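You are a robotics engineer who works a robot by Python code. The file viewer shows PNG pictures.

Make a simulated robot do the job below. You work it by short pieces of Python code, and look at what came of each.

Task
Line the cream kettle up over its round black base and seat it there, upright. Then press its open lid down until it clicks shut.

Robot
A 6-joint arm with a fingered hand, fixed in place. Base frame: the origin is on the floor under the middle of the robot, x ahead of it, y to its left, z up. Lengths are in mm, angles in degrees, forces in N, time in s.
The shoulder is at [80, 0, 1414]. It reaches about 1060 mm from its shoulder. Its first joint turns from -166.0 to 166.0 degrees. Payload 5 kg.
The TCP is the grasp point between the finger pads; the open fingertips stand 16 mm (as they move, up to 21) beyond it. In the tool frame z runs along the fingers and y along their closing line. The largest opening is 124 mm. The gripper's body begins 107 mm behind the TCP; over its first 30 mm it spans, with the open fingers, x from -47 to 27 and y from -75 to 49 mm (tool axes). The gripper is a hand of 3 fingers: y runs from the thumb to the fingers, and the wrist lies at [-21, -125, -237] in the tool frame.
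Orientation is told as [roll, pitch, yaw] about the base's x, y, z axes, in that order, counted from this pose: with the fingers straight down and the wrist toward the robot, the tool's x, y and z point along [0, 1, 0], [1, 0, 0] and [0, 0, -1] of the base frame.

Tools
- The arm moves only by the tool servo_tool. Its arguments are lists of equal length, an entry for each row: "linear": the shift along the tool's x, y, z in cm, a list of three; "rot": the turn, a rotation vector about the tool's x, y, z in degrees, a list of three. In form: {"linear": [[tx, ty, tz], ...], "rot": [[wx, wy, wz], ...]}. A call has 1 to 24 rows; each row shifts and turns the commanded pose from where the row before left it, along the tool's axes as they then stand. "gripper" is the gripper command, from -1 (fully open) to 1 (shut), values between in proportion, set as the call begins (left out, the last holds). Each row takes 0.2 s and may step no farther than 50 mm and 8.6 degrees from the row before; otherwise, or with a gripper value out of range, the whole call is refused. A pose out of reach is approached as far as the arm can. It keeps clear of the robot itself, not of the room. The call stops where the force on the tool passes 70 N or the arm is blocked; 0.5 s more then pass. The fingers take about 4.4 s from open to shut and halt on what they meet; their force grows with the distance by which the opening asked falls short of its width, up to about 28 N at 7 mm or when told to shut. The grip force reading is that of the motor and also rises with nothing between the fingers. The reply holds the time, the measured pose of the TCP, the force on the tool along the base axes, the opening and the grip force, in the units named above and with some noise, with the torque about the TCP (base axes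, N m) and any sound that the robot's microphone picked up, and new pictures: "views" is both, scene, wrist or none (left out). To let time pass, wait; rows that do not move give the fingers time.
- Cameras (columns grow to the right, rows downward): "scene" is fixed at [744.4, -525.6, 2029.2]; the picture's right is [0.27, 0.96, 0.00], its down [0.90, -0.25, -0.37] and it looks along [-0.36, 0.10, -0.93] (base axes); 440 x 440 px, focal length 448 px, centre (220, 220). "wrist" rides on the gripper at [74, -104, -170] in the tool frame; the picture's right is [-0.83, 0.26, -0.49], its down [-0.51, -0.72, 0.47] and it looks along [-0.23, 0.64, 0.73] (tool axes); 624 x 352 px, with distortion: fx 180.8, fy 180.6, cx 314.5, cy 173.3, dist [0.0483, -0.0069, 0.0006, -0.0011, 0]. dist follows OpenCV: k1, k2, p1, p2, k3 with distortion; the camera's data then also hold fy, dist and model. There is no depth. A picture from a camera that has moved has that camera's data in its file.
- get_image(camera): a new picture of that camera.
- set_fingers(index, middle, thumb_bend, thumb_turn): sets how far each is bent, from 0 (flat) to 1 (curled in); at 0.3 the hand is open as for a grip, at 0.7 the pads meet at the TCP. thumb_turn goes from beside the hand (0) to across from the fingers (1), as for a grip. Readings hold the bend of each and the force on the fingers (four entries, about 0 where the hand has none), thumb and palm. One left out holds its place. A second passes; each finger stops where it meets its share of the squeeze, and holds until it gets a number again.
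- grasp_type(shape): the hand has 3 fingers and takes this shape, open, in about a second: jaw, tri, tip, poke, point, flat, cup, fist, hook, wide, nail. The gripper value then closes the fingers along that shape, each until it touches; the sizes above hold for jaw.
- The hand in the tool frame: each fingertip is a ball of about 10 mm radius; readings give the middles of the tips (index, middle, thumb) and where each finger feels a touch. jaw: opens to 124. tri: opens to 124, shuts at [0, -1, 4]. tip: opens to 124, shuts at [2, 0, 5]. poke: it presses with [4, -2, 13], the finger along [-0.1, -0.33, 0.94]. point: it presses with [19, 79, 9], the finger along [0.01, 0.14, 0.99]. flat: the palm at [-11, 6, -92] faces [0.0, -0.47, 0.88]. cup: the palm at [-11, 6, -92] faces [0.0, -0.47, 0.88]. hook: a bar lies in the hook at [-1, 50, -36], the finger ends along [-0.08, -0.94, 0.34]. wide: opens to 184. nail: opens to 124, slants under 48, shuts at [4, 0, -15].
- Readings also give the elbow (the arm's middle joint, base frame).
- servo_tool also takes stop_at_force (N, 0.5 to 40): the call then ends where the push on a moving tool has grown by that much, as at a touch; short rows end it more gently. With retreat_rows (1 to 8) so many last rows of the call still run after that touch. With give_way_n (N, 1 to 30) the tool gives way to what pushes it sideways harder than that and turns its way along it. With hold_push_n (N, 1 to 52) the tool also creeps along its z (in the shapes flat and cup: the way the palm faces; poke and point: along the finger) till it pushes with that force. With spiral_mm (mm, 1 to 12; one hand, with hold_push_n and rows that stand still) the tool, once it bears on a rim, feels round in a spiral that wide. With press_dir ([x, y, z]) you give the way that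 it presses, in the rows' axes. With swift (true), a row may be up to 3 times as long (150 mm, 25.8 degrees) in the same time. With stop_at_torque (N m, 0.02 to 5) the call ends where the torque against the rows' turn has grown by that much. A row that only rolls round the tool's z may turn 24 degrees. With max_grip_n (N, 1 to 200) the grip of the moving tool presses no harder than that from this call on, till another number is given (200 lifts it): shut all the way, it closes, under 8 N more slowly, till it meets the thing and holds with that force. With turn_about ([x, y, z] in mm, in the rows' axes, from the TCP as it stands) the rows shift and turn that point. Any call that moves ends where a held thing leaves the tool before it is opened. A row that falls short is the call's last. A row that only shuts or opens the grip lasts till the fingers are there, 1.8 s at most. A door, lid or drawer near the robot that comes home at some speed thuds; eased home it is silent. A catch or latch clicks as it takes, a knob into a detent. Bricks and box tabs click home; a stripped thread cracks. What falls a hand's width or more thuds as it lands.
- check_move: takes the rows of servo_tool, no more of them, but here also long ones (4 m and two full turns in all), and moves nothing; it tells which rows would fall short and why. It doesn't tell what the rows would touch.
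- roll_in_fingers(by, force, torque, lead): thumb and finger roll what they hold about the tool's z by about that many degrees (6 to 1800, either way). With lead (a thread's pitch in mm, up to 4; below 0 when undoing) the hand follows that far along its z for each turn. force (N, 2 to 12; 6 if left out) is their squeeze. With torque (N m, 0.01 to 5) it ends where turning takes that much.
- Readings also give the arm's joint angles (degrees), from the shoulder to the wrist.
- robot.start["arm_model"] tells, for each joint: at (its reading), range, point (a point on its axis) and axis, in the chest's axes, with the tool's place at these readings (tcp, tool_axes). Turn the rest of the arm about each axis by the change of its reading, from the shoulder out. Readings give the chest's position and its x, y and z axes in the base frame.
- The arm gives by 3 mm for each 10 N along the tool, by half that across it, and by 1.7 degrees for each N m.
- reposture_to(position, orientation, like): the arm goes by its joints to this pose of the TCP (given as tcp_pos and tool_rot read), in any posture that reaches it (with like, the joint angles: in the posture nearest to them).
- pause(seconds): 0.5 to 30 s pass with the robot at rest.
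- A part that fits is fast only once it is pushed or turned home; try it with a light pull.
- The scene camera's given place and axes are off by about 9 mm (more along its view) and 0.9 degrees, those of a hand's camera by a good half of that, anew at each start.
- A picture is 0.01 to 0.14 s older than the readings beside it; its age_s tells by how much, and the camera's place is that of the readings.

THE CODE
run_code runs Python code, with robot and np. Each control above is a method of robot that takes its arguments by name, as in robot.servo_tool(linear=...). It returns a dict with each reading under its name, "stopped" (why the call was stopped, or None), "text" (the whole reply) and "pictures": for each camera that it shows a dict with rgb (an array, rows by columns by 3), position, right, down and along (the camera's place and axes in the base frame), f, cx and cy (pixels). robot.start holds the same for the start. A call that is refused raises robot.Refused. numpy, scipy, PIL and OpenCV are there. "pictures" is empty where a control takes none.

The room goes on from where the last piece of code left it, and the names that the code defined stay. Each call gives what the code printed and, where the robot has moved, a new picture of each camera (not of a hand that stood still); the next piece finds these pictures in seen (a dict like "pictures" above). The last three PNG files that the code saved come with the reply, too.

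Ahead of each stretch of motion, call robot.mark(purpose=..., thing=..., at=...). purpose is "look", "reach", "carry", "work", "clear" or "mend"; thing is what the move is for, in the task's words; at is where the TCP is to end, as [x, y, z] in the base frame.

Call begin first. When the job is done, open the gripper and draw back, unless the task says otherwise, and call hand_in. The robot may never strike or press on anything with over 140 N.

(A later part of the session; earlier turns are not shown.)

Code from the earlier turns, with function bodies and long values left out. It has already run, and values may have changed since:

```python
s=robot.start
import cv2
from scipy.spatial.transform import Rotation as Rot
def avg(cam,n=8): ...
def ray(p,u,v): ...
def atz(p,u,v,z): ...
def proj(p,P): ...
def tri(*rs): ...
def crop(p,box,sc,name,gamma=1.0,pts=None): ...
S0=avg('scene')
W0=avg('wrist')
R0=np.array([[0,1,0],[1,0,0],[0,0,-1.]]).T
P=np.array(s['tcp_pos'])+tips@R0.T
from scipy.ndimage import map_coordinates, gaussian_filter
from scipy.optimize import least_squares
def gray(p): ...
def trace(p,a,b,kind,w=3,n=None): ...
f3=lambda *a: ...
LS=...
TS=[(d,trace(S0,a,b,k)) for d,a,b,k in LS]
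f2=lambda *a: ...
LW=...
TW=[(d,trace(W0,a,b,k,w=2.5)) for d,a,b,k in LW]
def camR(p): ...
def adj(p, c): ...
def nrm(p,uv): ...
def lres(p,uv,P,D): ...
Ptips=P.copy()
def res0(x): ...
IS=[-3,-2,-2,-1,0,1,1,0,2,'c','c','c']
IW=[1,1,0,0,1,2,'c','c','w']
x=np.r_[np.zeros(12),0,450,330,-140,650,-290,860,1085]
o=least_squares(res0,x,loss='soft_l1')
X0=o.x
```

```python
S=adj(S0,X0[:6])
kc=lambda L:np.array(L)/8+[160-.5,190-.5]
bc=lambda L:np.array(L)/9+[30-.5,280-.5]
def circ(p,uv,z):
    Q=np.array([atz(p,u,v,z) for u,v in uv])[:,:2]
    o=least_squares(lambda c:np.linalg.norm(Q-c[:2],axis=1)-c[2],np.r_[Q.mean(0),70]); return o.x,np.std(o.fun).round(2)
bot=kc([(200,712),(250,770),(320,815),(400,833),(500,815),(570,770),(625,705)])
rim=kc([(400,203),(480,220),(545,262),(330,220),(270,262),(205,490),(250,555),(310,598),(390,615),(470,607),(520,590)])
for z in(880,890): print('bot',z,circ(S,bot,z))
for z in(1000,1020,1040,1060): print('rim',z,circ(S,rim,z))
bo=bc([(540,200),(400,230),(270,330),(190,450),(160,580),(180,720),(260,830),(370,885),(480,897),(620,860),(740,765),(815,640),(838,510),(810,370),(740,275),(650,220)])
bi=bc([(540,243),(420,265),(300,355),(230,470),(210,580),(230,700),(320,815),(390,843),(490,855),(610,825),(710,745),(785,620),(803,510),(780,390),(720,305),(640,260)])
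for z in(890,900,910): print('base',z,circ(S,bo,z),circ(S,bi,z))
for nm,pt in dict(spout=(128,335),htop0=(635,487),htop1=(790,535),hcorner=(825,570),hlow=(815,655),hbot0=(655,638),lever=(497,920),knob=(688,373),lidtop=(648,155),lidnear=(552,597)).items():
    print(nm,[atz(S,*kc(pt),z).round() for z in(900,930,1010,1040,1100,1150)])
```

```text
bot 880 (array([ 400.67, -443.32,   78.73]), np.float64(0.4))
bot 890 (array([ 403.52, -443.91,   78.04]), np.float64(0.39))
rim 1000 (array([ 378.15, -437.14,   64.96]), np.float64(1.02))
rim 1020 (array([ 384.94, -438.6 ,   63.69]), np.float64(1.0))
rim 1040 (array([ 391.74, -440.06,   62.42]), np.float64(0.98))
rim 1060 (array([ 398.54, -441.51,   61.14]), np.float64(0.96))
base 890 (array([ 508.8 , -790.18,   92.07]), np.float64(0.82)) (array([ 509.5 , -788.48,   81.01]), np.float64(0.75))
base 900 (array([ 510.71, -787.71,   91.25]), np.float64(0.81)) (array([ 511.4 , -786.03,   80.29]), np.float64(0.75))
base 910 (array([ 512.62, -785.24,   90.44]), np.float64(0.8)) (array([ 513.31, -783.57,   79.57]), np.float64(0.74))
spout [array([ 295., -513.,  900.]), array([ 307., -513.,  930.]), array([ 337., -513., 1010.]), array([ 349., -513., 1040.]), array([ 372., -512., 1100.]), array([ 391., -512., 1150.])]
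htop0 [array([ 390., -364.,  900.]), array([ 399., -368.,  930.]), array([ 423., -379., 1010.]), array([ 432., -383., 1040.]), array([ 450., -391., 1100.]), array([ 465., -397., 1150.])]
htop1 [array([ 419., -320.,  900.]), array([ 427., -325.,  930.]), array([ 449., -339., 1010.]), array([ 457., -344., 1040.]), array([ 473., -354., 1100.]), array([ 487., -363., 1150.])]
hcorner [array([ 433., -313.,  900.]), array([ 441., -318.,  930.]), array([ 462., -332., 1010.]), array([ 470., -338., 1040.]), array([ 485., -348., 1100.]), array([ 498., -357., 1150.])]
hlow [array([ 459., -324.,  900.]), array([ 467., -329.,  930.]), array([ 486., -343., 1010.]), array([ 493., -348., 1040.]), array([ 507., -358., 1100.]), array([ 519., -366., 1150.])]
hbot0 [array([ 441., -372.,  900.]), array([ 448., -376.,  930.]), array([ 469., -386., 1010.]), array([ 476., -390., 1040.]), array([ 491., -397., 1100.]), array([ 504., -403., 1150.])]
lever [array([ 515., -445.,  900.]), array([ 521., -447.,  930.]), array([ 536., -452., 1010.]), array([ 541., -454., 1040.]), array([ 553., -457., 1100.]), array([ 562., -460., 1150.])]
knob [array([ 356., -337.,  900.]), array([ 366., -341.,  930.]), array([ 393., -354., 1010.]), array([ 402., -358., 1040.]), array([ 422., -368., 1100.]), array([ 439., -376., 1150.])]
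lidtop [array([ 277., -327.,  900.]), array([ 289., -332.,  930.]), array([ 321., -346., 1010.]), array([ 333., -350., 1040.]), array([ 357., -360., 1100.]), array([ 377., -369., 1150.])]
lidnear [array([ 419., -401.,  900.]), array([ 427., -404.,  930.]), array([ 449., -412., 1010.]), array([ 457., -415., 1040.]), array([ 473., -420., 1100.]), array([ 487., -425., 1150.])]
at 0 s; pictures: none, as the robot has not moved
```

```python
def RM(rpy): return Rot.from_euler('xyz',rpy,degrees=True).as_matrix()@R0
def RPY(R): return Rot.from_matrix(R@R0.T).as_euler('xyz',degrees=True)
def rows(p0,Ra,poses):
    lin=[];rot=[];p=np.array(p0,float);R=Ra
    for q,Q in poses:
        lin.append((R.T@(q-p)/10).tolist()); rot.append(np.degrees(Rot.from_matrix(R.T@Q).as_rotvec()).tolist()); p,R=np.array(q,float),Q
    return dict(linear=lin,rot=rot)
def seg(p0,Ra,p1,Rb,n,ease=True):
    w=Rot.from_matrix(Ra.T@Rb).as_rotvec(); out=[]
    for i in range(1,n+1):
        t=i/n
        if ease: t=0.5*t+0.5*(3*t*t-2*t**3)
        out.append((np.array(p0)+(np.array(p1)-p0)*t,Ra@Rot.from_rotvec(w*t).as_matrix()))
    return out
AM=s['arm_model']; CH=np.array([0,0,1414.])
def fk(q):
    R=np.eye(3);t=np.zeros(3);pts=[]
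    for i in range(7):
        pt=np.array(AM['point'][i]);ax=np.array(AM['axis'][i]); pts.append(R@pt+t+CH)
        Ri=Rot.from_rotvec(ax*np.radians(q[i]-AM['at'][i])).as_matrix()
        t=R@(pt-Ri@pt)+t;R=R@Ri
    return R@np.array(AM['tcp'])+t+CH,R@R0,pts
def ik(p,R,q0):
    def f(q):
        a,b,_=fk(q); return np.r_[a-p,300*Rot.from_matrix(b.T@R).as_rotvec(),1e-3*(q-q0)]
    o=least_squares(f,q0); return o.x,np.linalg.norm(o.fun[:6])
def Rdown(h):
    z=np.array([np.cos(np.radians(h)),np.sin(np.radians(h)),0]);x=np.array([0,0,-1.]);return np.stack([x,np.cross(z,x),z],1)
for z in(885,950,1000,1020): print('rack',z,atz(S,*f3(637,560),z).round(),atz(S,*f3(650,617),z).round(),atz(S,*f3(140,675),z).round(),atz(S,*f3(178,738),z).round())
KC=np.array([401,-443.,0]);ha=np.radians(61);hd=np.array([np.cos(ha),np.sin(ha),0])
bar=KC+128*hd+[0,0,995]
Rg=Rdown(-92); pg=bar-Rg@np.array([0,18,-72.]); ppre=pg+hd*125
print(pg,ppre,RPY(Rg))
pc=np.array(s['tcp_pos']);Rc=RM(s['tool_rot'])
path=seg(pc,Rc,ppre,Rg,14)
q=np.array(AM['at'])
more=[(pg,Rg),(pg+[0,0,70],Rg),(pg+[55,-172,70],Rg),(pg+[110,-344,70],Rg),(pg+[110,-344,20],Rg)]
for p_,R_ in path+more:
    q,e=ik(p_,R_,q);pts=fk(q)[2];print(p_.round(),q.round(),round(e,1),pts[3].round(),pts[5].round())
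print(robot.check_move(**rows(pc,Rc,path+more))['text'])
```

```text
rack 885 [ 184. -384.  885.] [ 243. -387.  885.] [ 179. -847.  885.] [ 248. -821.  885.]
rack 950 [ 215. -391.  950.] [ 271. -394.  950.] [ 210. -827.  950.] [ 275. -804.  950.]
rack 1000 [ 239. -397. 1000.] [ 292. -399. 1000.] [ 234. -813. 1000.] [ 296. -790. 1000.]
rack 1020 [ 248. -399. 1020.] [ 301. -402. 1020.] [ 244. -807. 1020.] [ 304. -785. 1020.]
[ 442.55 -402.38  995.  ] [ 503.16 -293.05  995.  ] [-90.   0.  -2.]
[ 732. -238. 1276.] [  25.   56.    0.   95.   13. -114.  -17.] 0.0 [ 412. -153. 1213.] [ 607. -244. 1514.]
[ 718. -242. 1259.] [  24.   52.    0.   99.    8. -114.  -21.] 0.0 [ 403. -142. 1192.] [ 594. -226. 1497.]
[ 702. -245. 1239.] [  22.   48.    0.  105.    2. -113.  -26.] 0.0 [ 390. -127. 1166.] [ 579. -204. 1475.]
[ 684. -250. 1217.] [  21.   43.    0.  110.   -4. -111.  -31.] 0.0 [ 371. -109. 1137.] [ 561. -181. 1446.]
[ 665. -255. 1193.] [  19.   37.    0.  115.  -11. -107.  -36.] 0.0 [ 345.  -90. 1105.] [ 542. -156. 1412.]
[ 644. -259. 1168.] [  17.   30.    0.  120.  -18. -101.  -40.] 0.0 [ 311.  -69. 1074.] [ 522. -132. 1371.]
[ 623. -265. 1142.] [ 15.  22.   0. 123. -24. -94. -43.] 0.0 [ 268.  -49. 1045.] [ 502. -110. 1326.]
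[ 601. -270. 1116.] [ 13.  15.   0. 125. -31. -85. -44.] 0.0 [ 219.  -31. 1022.] [ 481.  -90. 1276.]
[ 581. -275. 1090.] [ 11.   7.   0. 125. -37. -75. -42.] 0.0 [ 168.  -17. 1007.] [ 461.  -75. 1225.]
[ 561. -279. 1066.] [ 10.   0.   0. 124. -45. -66. -39.] 0.0 [121.  -7. 999.] [ 443.  -63. 1175.]
[ 543. -284. 1044.] [  9.  -5.   0. 122. -54. -58. -33.] 0.0 [ 83.  -0. 997.] [ 425.  -56. 1126.]
[ 527. -287. 1024.] [  9.  -9.   0. 118. -64. -52. -26.] 0.0 [ 54.   4. 998.] [ 410.  -52. 1082.]
[ 513. -291. 1008.] [  9. -12.   0. 115. -74. -48. -18.] 0.0 [  34.    8. 1000.] [ 397.  -51. 1045.]
[ 503. -293.  995.] [ 10. -14.   0. 112. -82. -46. -12.] 0.0 [  22.   10. 1001.] [ 387.  -51. 1016.]
[ 443. -402.  995.] [ 33. -16.   0. 114. -71. -23. -21.] 0.0 [  16.   42. 1004.] [ 326. -161. 1016.]
[ 443. -402. 1065.] [ 33. -15.   0. 124. -51. -29. -43.] 0.0 [  24.   36. 1003.] [ 326. -161. 1086.]
[ 498. -574. 1065.] [ 48.   7.   0. 102. -21. -20. -70.] 0.0 [ 139.  -65. 1007.] [ 381. -333. 1086.]
[ 553. -746. 1065.] [ 55.  31.   0.  66.  -2.  -7. -88.] 0.0 [ 223. -202. 1079.] [ 436. -505. 1086.]
[ 553. -746. 1015.] [  55.   31.    0.   58.   15.    1. -105.] 0.0 [ 224. -204. 1081.] [ 436. -505. 1036.]
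every row is in reach
fingertips at the last pose, as now bent (base frame): [[623.0, -752.0, 1005.0], [624.0, -754.0, 1030.0], [481.0, -745.0, 1014.0]]
at 0 s; pictures: scene, wrist
```

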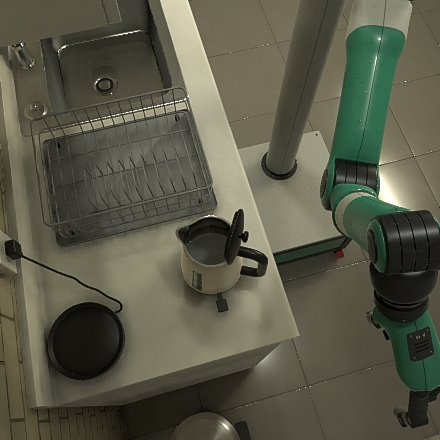

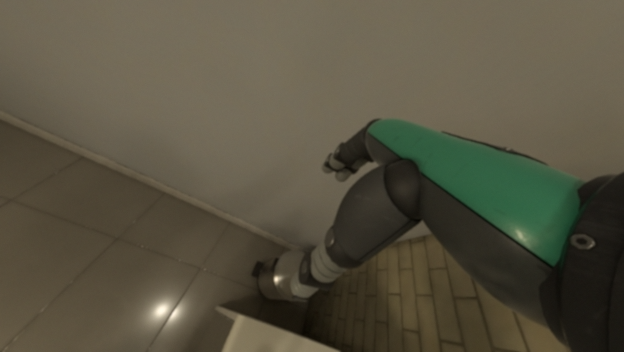

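```python
ppre=pg+hd*135
robot.mark(purpose="reach",thing="cream kettle's handle",at=pg.tolist())
r=robot.grasp_type(shape='hook'); print(r['text'])
Wh=avg('wrist',4); Sh=avg('scene',4); rh=r
def go(poses,**kw):
    global pc,Rc
    r=robot.servo_tool(**rows(pc,Rc,poses),**kw)
    if r['stopped'] is None: pc,Rc=np.array(poses[-1][0],float),poses[-1][1]
    else: pc,Rc=np.array(r['tcp_pos']),RM(r['tool_rot'])
    print(r['text']); return r
r=go(seg(pc,Rc,ppre,Rg,16)); r1=r
S1=avg('scene');W1=avg('wrist')
def tipsW(r): return np.array(r['tcp_pos'])+np.array(r['fingertips'])@RM(r['tool_rot']).T
crop(S1,(160,170,360,340),6,'scene.png',0.6,[((255,0,0),proj(S,tipsW(r)))])
crop(W1,(100,60,460,352),4,'w.png',0.7,[((255,0,0),proj(adj(W1,X0[6:12]),tipsW(r)))])
```

```text
t: 1.6
tcp_pos: [742.0, -236.0, 1288.2]
tool_rot: [0.0, 0.0, 0.0]
contact_force: [-0.2, 0.1, -1.2]
ft_torque: [-0.01, 0.0, 0.01]
opening: 40.1
finger_force: 0.0
shape: hook
bend: [0.58, 0.5, 0.34, 0.15]
finger forces: [0.0, 0.0, 0.0, 0.0, 0.0, 0.0]
fingertips: [[12.2, 43.2, -18.6], [-15.4, 47.2, -12.3], [62.5, 59.5, -51.3]]
joint angles: [25.5, 58.3, 0.0, 91.0, 16.5, -114.1, -14.0]
elbow: [416.4, -162.2, 1233.2]
chest position: [-0.7, -1.0, 1414.0]
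chest axes: [[1.0, 0.0, 0.0], [0.0, 1.0, 0.0], [0.0, 0.0, 1.0]]
t: 5.3
tcp_pos: [508.3, -283.6, 992.3]
tool_rot: [-90.1, 0.1, -1.9]
contact_force: [1.0, 0.4, 0.4]
ft_torque: [0.0, -0.02, -0.03]
opening: 40.1
finger_force: 0.1
shape: hook
bend: [0.59, 0.52, 0.78, 0.13]
finger forces: [0.1, 0.0, 0.0, 0.0, 0.0, 0.0]
fingertips: [[11.9, 41.7, -20.1], [-14.9, 47.7, -12.0], [61.1, 59.2, -51.0]]
joint angles: [7.5, -13.1, 0.0, 111.3, -82.6, -48.0, -11.2]
elbow: [24.6, 6.5, 1002.7]
joints allow a turn about the tool's z of: [120.0, -120.0]
chest position: [-0.8, -0.9, 1414.0]
chest axes: [[1.0, 0.0, 0.0], [0.0, 1.0, 0.0], [0.0, 0.0, 1.0]]
at 5 s; pictures: scene, wrist, scene.png, w.png
```

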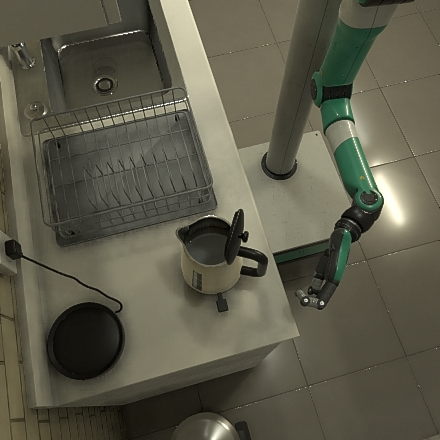

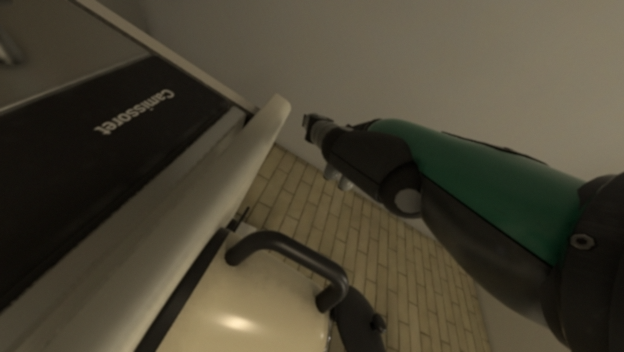

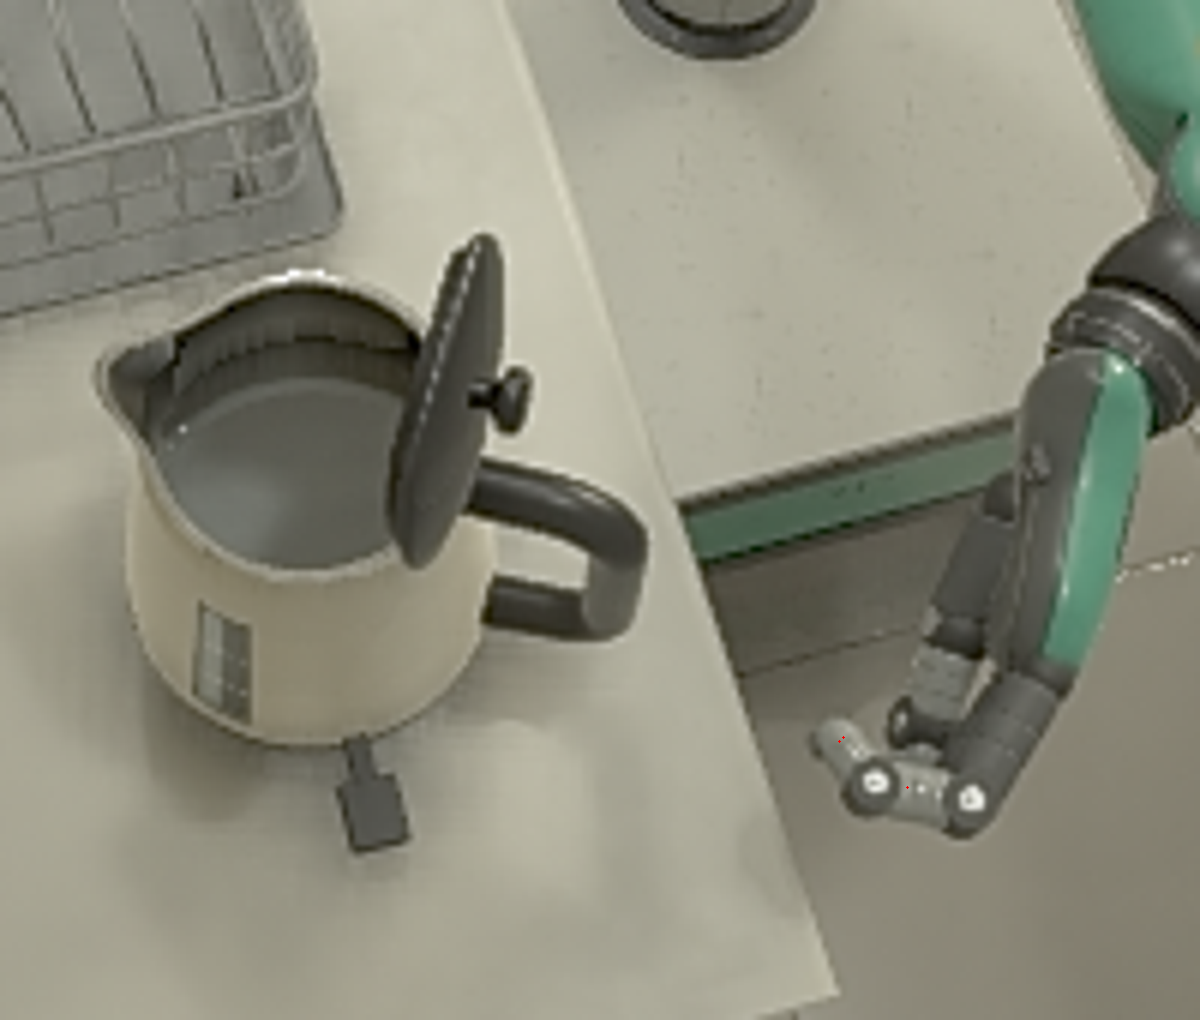

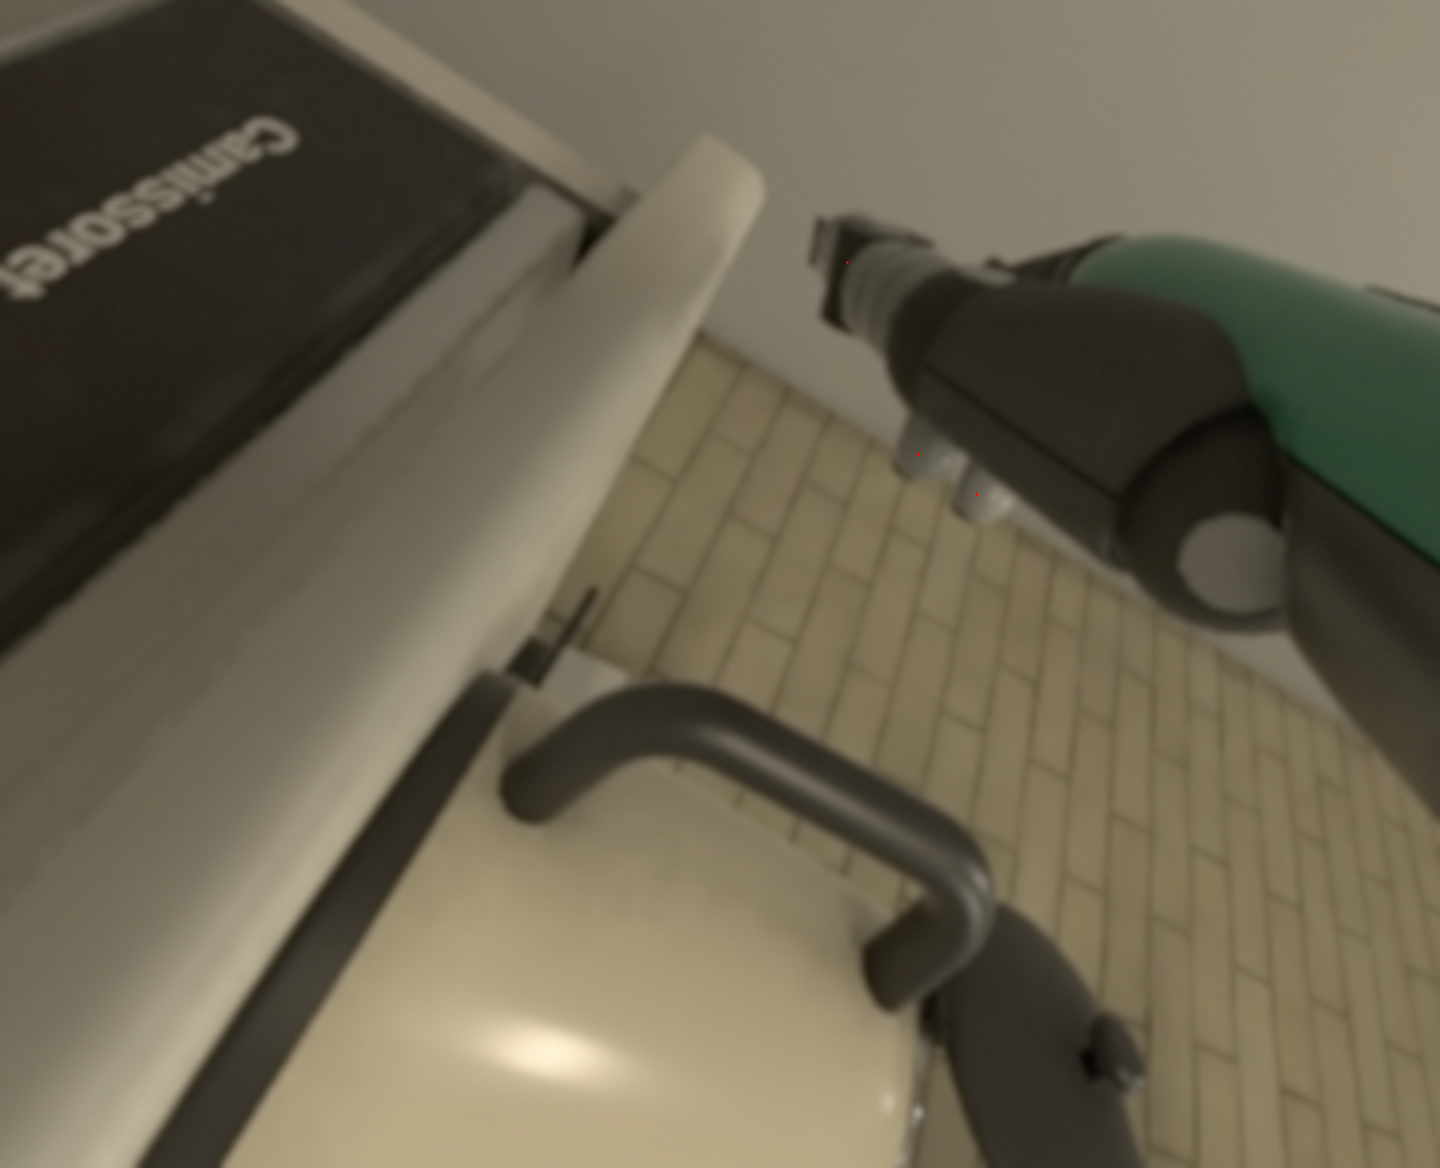

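```python
wc=lambda L:np.array(L)/4+[100-.5,60-.5]
sc=lambda L:np.array(L)/6+[160-.5,170-.5]
W=adj(W1,X0[6:12]);print(W['position'])
for nm,a,b in(('knob',(688,373),(1115,1055)),('lever',(497,920),(575,618)),('hbot',(650,638),(530,790))):
    print(nm,tri(ray(S,*kc(a)),ray(W,*wc(b))))
print('corner',tri(ray(S,299,335.5),ray(W,*wc((765,180)))))
crop(W1,(200,190,400,352),7,'w.png',0.6)
crop(S1,(285,205,375,320),11,'hand.png',0.55,[((255,0,0),proj(S,tipsW(r1)))])
crop(Sh,(350,290,440,440),7,'hand2.png',0.55,[((255,0,0),proj(S,tipsW(rh)))])
```

```text
[ 410.4  -108.68  914.74]
knob (array([ 446.16, -379.52, 1178.16]), [np.float64(1.6876968780655592), np.float64(1.6876968780654693)])
lever (array([ 520.55, -446.31,  921.97]), [np.float64(1.3448030124546182), np.float64(1.3448030124544585)])
hbot (array([ 447.92, -378.37,  935.51]), [np.float64(1.2780926818699354), np.float64(1.2780926818699365)])
corner (array([ 637.93, -281.35,  896.57]), [np.float64(1.1494704407636787), np.float64(1.1494704407636054)])
at 5 s; pictures: w.png, hand.png, hand2.png
```

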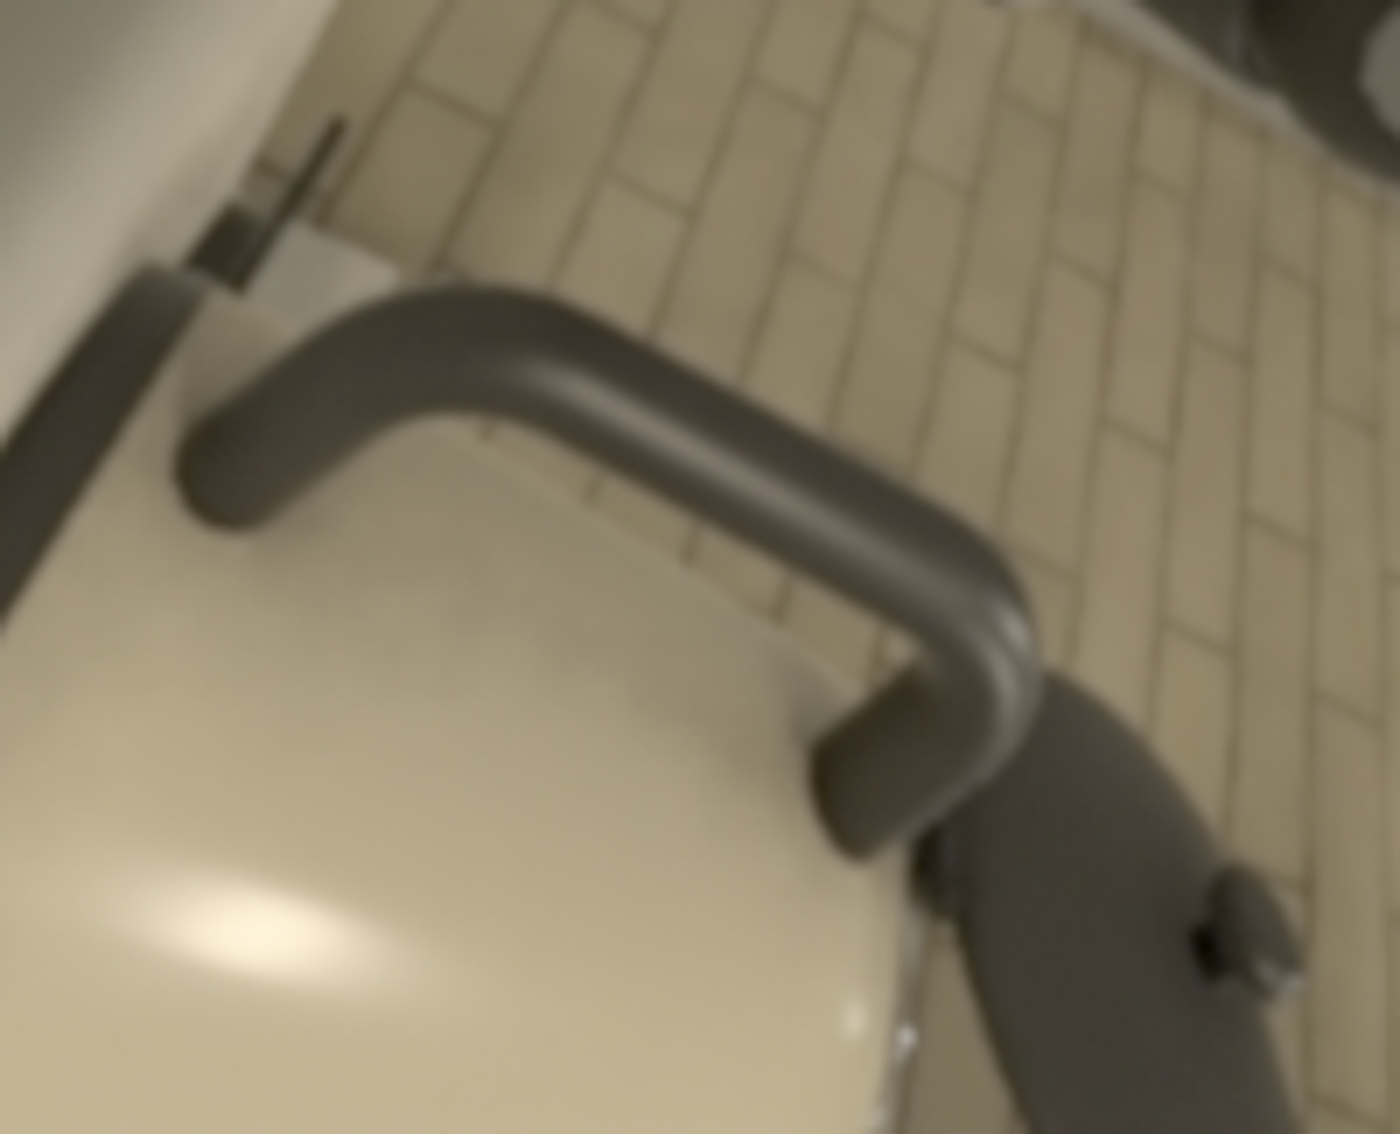

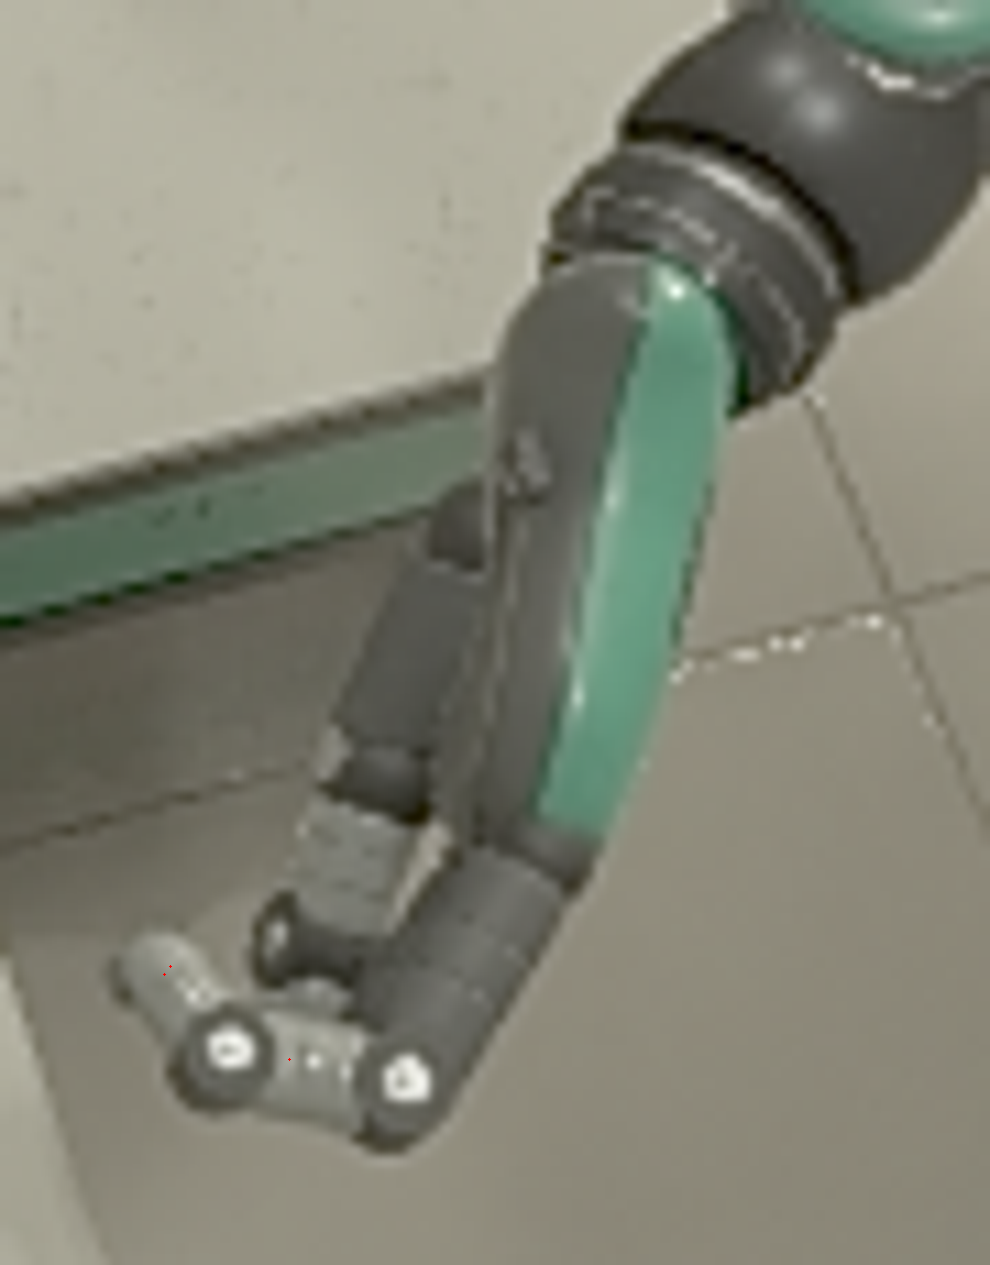

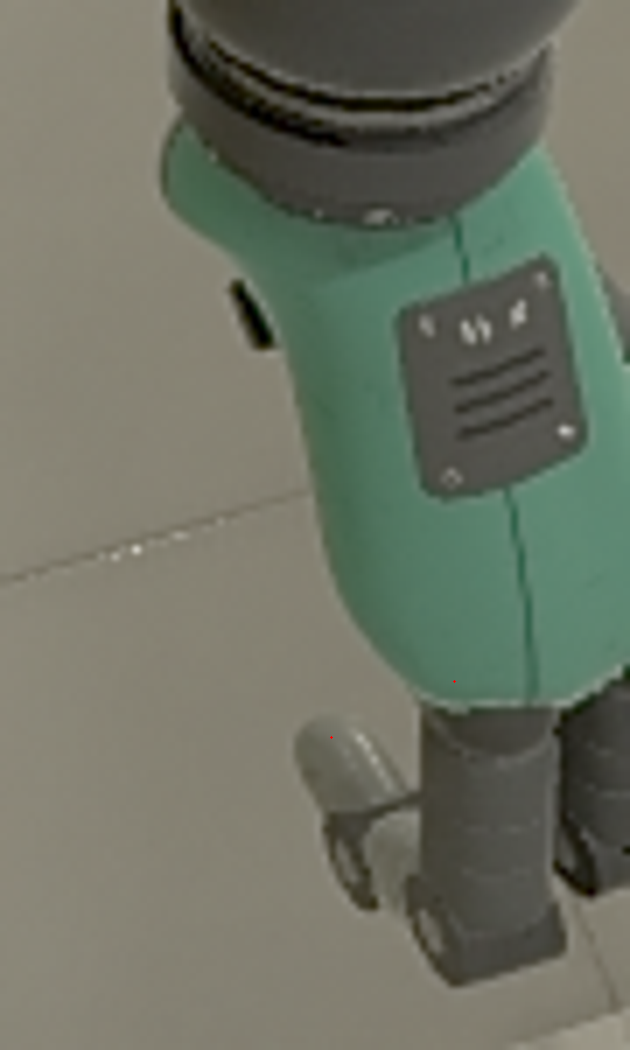

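```python
w7=lambda L:np.array(L)/7+[200-.5,190-.5]
hW=w7([(230,470),(300,425),(370,372),(460,348),(550,362),(650,412),(750,465),(850,520),(930,568),(982,635),(982,700),(935,755),(865,800)])
hS=kc([(635,487),(700,503),(760,520),(810,555),(823,600),(818,645),(790,660),(720,652),(660,640)])
def handle2d(rb,zb,zt,rc,sb,st,n=25):
    A=np.array([[55,zb-sb],[rb,zb],[rb,zt],[50,zt+st]],float);out=[A[0]]
    for i in(1,2):
        a=A[i]+rc*(A[i-1]-A[i])/np.linalg.norm(A[i-1]-A[i]);b=A[i]+rc*(A[i+1]-A[i])/np.linalg.norm(A[i+1]-A[i])
        for t in np.linspace(0,1,n): out.append((1-t)**2*a+2*t*(1-t)*A[i]+t*t*b)
    out.append(A[3]);return np.array(out)
def dpoly(Q,L):
    a=L[:-1];d=L[1:]-a;o=[]
    for q in Q:
        t=np.clip(((q-a)*d).sum(1)/((d*d).sum(1)+1e-12),0,1);e=q-a-t[:,None]*d;k=np.argmin((e*e).sum(1))
        o.append(np.linalg.norm(e[k])*np.sign(d[k,0]*e[k,1]-d[k,1]*e[k,0]))
    return np.array(o)
def dens(L,k=6): return np.concatenate([np.linspace(a,b,k,endpoint=False) for a,b in zip(L[:-1],L[1:])]+[L[-1:]])
th=np.linspace(0,2*np.pi,121)
def ring(c,r): return np.array(c)+r*np.c_[np.cos(th),np.sin(th),0*th]
botW=wc([(475,680),(400,775),(300,915),(200,1065),(145,1155)]); rimW=w7([(922,930),(912,1040),(895,1125)])
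def res1(x):
    r=[res0(x[:20])*0.7];S=adj(S0,x[:6]);W=adj(W1,x[6:12])
    kx,ky,kz,a,r0,r1_,H=x[20:27];d=np.array([np.cos(np.radians(a)),np.sin(np.radians(a)),0]);c=np.array([kx,ky,kz])
    h=dens(handle2d(*x[27:33]));h3=c+h[:,:1]*d+h[:,1:]*[0,0,1]
    r+=[dpoly(hW,proj(W,h3))/.5,dpoly(hS,proj(S,h3))/.5,dpoly(bot,proj(S,ring(c,r0)))/.4,dpoly(rim,proj(S,ring(c+[0,0,H],r1_)))/.4,
        dpoly(botW,proj(W,ring(c,r0)[:61]))/1,dpoly(rimW,proj(W,ring(c+[0,0,H],r1_)))/1]
    kn=c+x[33]*d+[0,0,x[34]]
    r+=[(proj(S,kn)[0]-kc((688,373)))/.4,(proj(W,kn)[0]-w7((1255,932)))/.6,(proj(S,tipsW(r1)[1])[0]-(np.array([160,975])/11+[284.5,204.5]))/.5,
        (proj(S,tipsW(rh)[1])[0]-(np.array([337,757])/7+[349.5,289.5]))/.7,(proj(W,tipsW(r1)[:2])-wc([(924,452),(984,493)])).ravel()/.7,[(kz-x[18])/3]]
    r.append((proj(W,x[16:19])[0]-wc((767,178)))/1.5)
    return np.concatenate(r)
x=np.r_[X0,406,-445,898,60,77,60,190,125,40,165,25,0,5,76,280]
o=least_squares(res1,x,loss='soft_l1');X1=o.x;print(X1[:20],X1[20:],o.fun[-62:],sep='\n');print(np.sqrt(np.diag(np.linalg.inv(o.jac.T@o.jac)))[20:])
S=adj(S0,X1[:6]);W=adj(W1,X1[6:12])
p1=np.array(r1['tcp_pos']);R1=RM(r1['tool_rot'])
h11=lambda L:np.array(L)/11+[284.5,204.5]
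for nm,pt,xx in(('tip',(160,975),-15),('DIP',(232,1048),-27),('PIP',(408,1078),-28),('MCP?',(530,850),-16),('proxin0',(450,860),-16),('proxin1',(365,990),-16),('palm0',(485,400),-30),('palm1',(487,600),-30),('palm2',(478,820),-30),('palm3',(440,800),20),('thumb1',(335,720),40),('thumb2',(255,940),55),('thumb0',(425,540),25)):
    print(nm,(R1.T@(atz(S,*h11(pt),p1[2]-xx)-p1)).round())
for z in(915,920,925): print('base',z,circ(S,bo,z),circ(S,bi,z))
```

```text
[   0.1    -0.16   -1.13   12.29  -15.45   20.13    0.35   -0.57   -0.38   -1.77    0.67    1.72    1.03  450.08  314.11 -142.02  635.1  -278.23  894.16
 1081.78]
[ 413.4  -445.1   902.13   60.71   72.56   58.39  199.62  123.58   45.74  180.28   35.89   12.63    5.72   73.09  278.84]
[ 2.44  0.52 -1.64 -2.07 -0.68  0.07  1.21  2.17  1.   -4.39 -4.53  1.12 -0.91 -0.39 -0.08 -2.5  -0.55  1.86  1.03 -0.45 -0.56  3.    0.56 -0.22 -0.61 -1.03
 -1.01  1.23  1.34 -0.14 -1.67  0.07 -2.35 -0.24 -0.18  0.46 -0.33  0.15  1.55 -0.6   0.13  0.4   0.12 -0.29  0.42 -0.47 -1.12 -1.05  0.25  0.69 -1.23  0.28
  1.72 -3.43 -0.46 -0.24  0.28 -1.11  0.39  2.66 -0.39 -0.78]
[2.34 2.19 1.34 0.76 1.09 0.49 2.48 1.49 4.86 5.83 9.91 6.72 6.59 1.31 2.94]
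tip [-15.  46. -12.]
DIP [-27.  66. -20.]
PIP [-28.  79. -53.]
MCP? [-16.  37. -95.]
proxin0 [-16.  36. -78.]
proxin1 [-16.  58. -53.]
palm0 [ -30.  -56. -111.]
palm1 [-30. -13. -98.]
palm2 [-30.  31. -82.]
palm3 [ 20.  16. -90.]
thumb1 [ 40. -11. -79.]
thumb2 [ 55.  30. -51.]
thumb0 [  25.  -43. -107.]
base 915 (array([ 518.6 , -781.66,   89.75]), np.float64(0.79)) (array([ 519.27, -780.  ,   78.97]), np.float64(0.73))
base 920 (array([ 519.55, -780.42,   89.34]), np.float64(0.79)) (array([ 520.21, -778.76,   78.61]), np.float64(0.73))
base 925 (array([ 520.49, -779.18,   88.93]), np.float64(0.79)) (array([ 521.15, -777.53,   78.25]), np.float64(0.73))
at 5 s; pictures: none, as the robot has not moved
```

```python
topfW=wc([(512,700),(440,805),(340,965),(280,1065),(228,1158)])
sideW=w7([(230,297),(300,328),(500,455),(620,527),(760,612)])
def kmodel(x):
    kx,ky,kz,a,r0,r1_,H=x[20:27];d=np.array([np.cos(np.radians(a)),np.sin(np.radians(a)),0]);c=np.array([kx,ky,kz])
    h=dens(handle2d(*x[27:33]));h3=c+h[:,:1]*d+h[:,1:]*[0,0,1]
    return h3,ring(c,x[35]),ring(c+[0,0,x[36]],r0),ring(c+[0,0,H],r1_),c+x[33]*d+[0,0,x[34]]
def res1(x,sep=False):
    r=[res0(x[:20])*0.7];S=adj(S0,x[:6]);W=adj(W1,x[6:12])
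    h3,rf,rb,rt,kn=kmodel(x)
    r+=[dpoly(hW,proj(W,h3))/.5,dpoly(hS,proj(S,h3))/.5,dpoly(bot,proj(S,rb))/.4,dpoly(rim,proj(S,rt))/.4,
        dpoly(botW[1:],proj(W,rf[:61]))/1,dpoly(topfW,proj(W,rb[:61]))/1,dpoly(rimW,proj(W,rt))/1]
    r+=[(proj(S,kn)[0]-kc((688,373)))/.4,(proj(W,kn)[0]-w7((1255,932)))/.6,(proj(S,tipsW(r1)[1])[0]-(np.array([160,975])/11+[284.5,204.5]))/.5,
        (proj(S,tipsW(rh)[1])[0]-(np.array([337,757])/7+[349.5,289.5]))/1,(proj(W,tipsW(r1)[:2])-wc([(924,452),(984,493)])).ravel()/.7,[(x[22]-x[18])/3]]
    r.append((proj(W,x[16:19])[0]-wc((767,178)))/1.5)
    return r if sep else np.concatenate(r)
x=np.r_[X0,410,-445,900,60,77,60,200,124,45,180,35,10,5,73,280,76,15]
o=least_squares(res1,x,loss='soft_l1');X1=o.x;print(X1[:20],X1[20:],sep='\n');print(np.sqrt(np.diag(np.linalg.pinv(o.jac.T@o.jac)))[20:])
for a in res1(X1,True)[1:]: print(np.array(a))
S=adj(S0,X1[:6]);W=adj(W1,X1[6:12]);M=np.vstack(kmodel(X1))
crop(S0,(160,190,290,320),8,'kettle.png',0.65,[((255,0,0),proj(S,M))])
crop(W1,(100,180,420,352),4,'w.png',0.6,[((255,0,0),proj(W,M))])
print(handle2d(*X1[27:33])[::4])
```

```text
[   0.11   -0.16   -1.14   12.22  -15.31   19.14    0.36   -0.58   -0.37   -1.67    0.65    1.52    1.03  450.36  313.78 -141.88  635.15 -278.14  894.07
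 1081.86]
[ 413.54 -445.38  901.47   60.89   74.89   58.34  200.86  123.85   46.4   180.93   35.92   12.62    5.95   73.2   279.71   68.61   15.78]
[2.29 2.08 1.49 0.72 0.94 0.49 2.33 1.5  4.83 5.88 9.94 6.74 6.63 1.32 2.93 3.35 0.95]
[-1.27  2.42  0.52 -1.65 -2.09 -0.7   0.04  1.19  2.14  1.01 -4.37 -4.51  1.15]
[-0.85 -0.36 -0.09 -2.57 -0.64  1.79  1.03 -0.47 -0.62]
[ 1.28 -0.04  0.1   0.17 -0.4  -1.05  0.08]
[ 1.52  0.09 -1.4   0.19 -2.29 -0.36 -0.3   0.37 -0.36  0.18  1.62]
[-0.2   0.02 -0.2   0.05]
[ 0.13  1.2   0.63 -0.28 -1.95]
[ 0.61 -0.3  -0.96]
[-1.09  0.28]
[ 0.71 -1.23]
[0.2  1.72]
[-2.6  -0.53]
[-0.34  0.35 -1.21  0.44]
[2.47]
[-0.42 -0.78]
[[ 55.    33.77]
 [ 96.8   42.  ]
 [106.12  46.2 ]
 [113.48  52.04]
 [118.88  59.52]
 [122.32  68.63]
 [123.79  79.38]
 [123.6  150.76]
 [121.61 160.9 ]
 [117.63 169.21]
 [111.67 175.67]
 [103.71 180.31]
 [ 93.76 183.1 ]]
at 5 s; pictures: kettle.png, w.png
```

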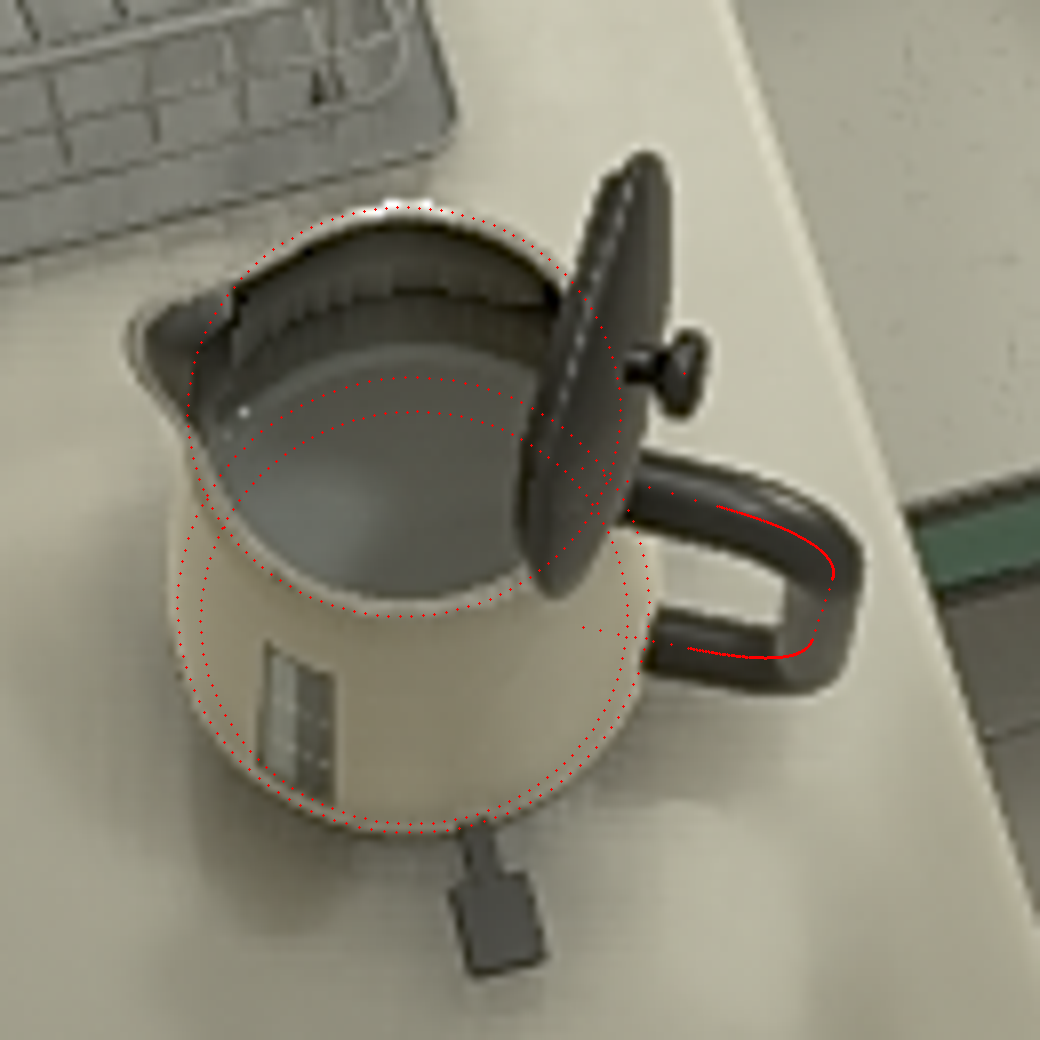

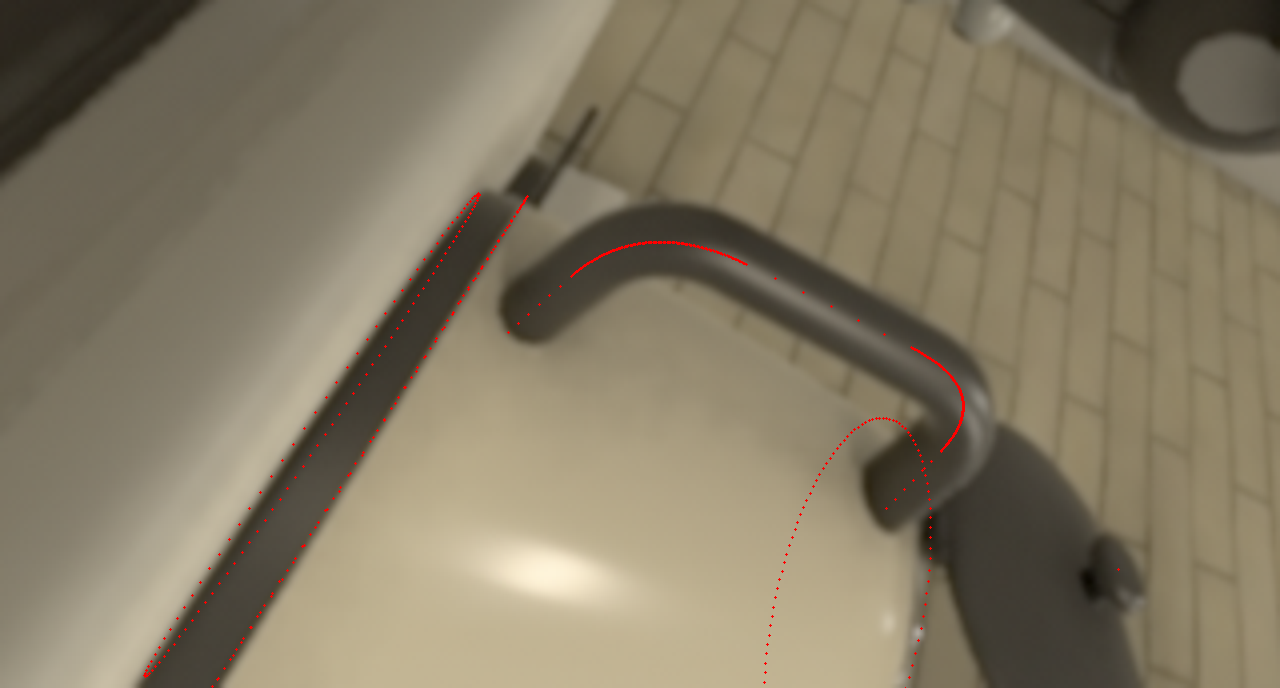

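```python
for nm,a,b in(('cmc',(470,530),(1222,520)),('mcp',(380,780),(950,335)),('ip',(312,945),(865,262)),('ipcap',(277,935),(835,315))):
    P_,e=tri(ray(S,*h11(a)),ray(W,*wc(b)));t=R1.T@(P_-p1);print(nm,t,e[0],'h',-(t[1]-6)*.47+(t[2]+92)*.88,'d',(t[1]-6)*.88+(t[2]+92)*.47)
crop(W1,(290,100,470,240),7,'w.png',0.5)
crop(W0,(280,110,470,310),6,'w0.png',0.5)
```

```text
cmc [  11.62  -37.82 -116.5 ] 3.860485647674681 h -0.9621669242746336 d -50.07205197887678
mcp [ 42.7    4.83 -87.15] 1.6819692126031853 h 4.822413115715442 d 1.2485642208082992
ip [ 60.64  34.66 -66.97] 2.6243672748774256 h 8.560721645644449 d 36.98371546991634
ipcap [ 59.38  29.33 -57.16] 0.3692612005801374 h 19.691329031569815 d 36.90445151858561
at 5 s; pictures: w.png, w0.png
```

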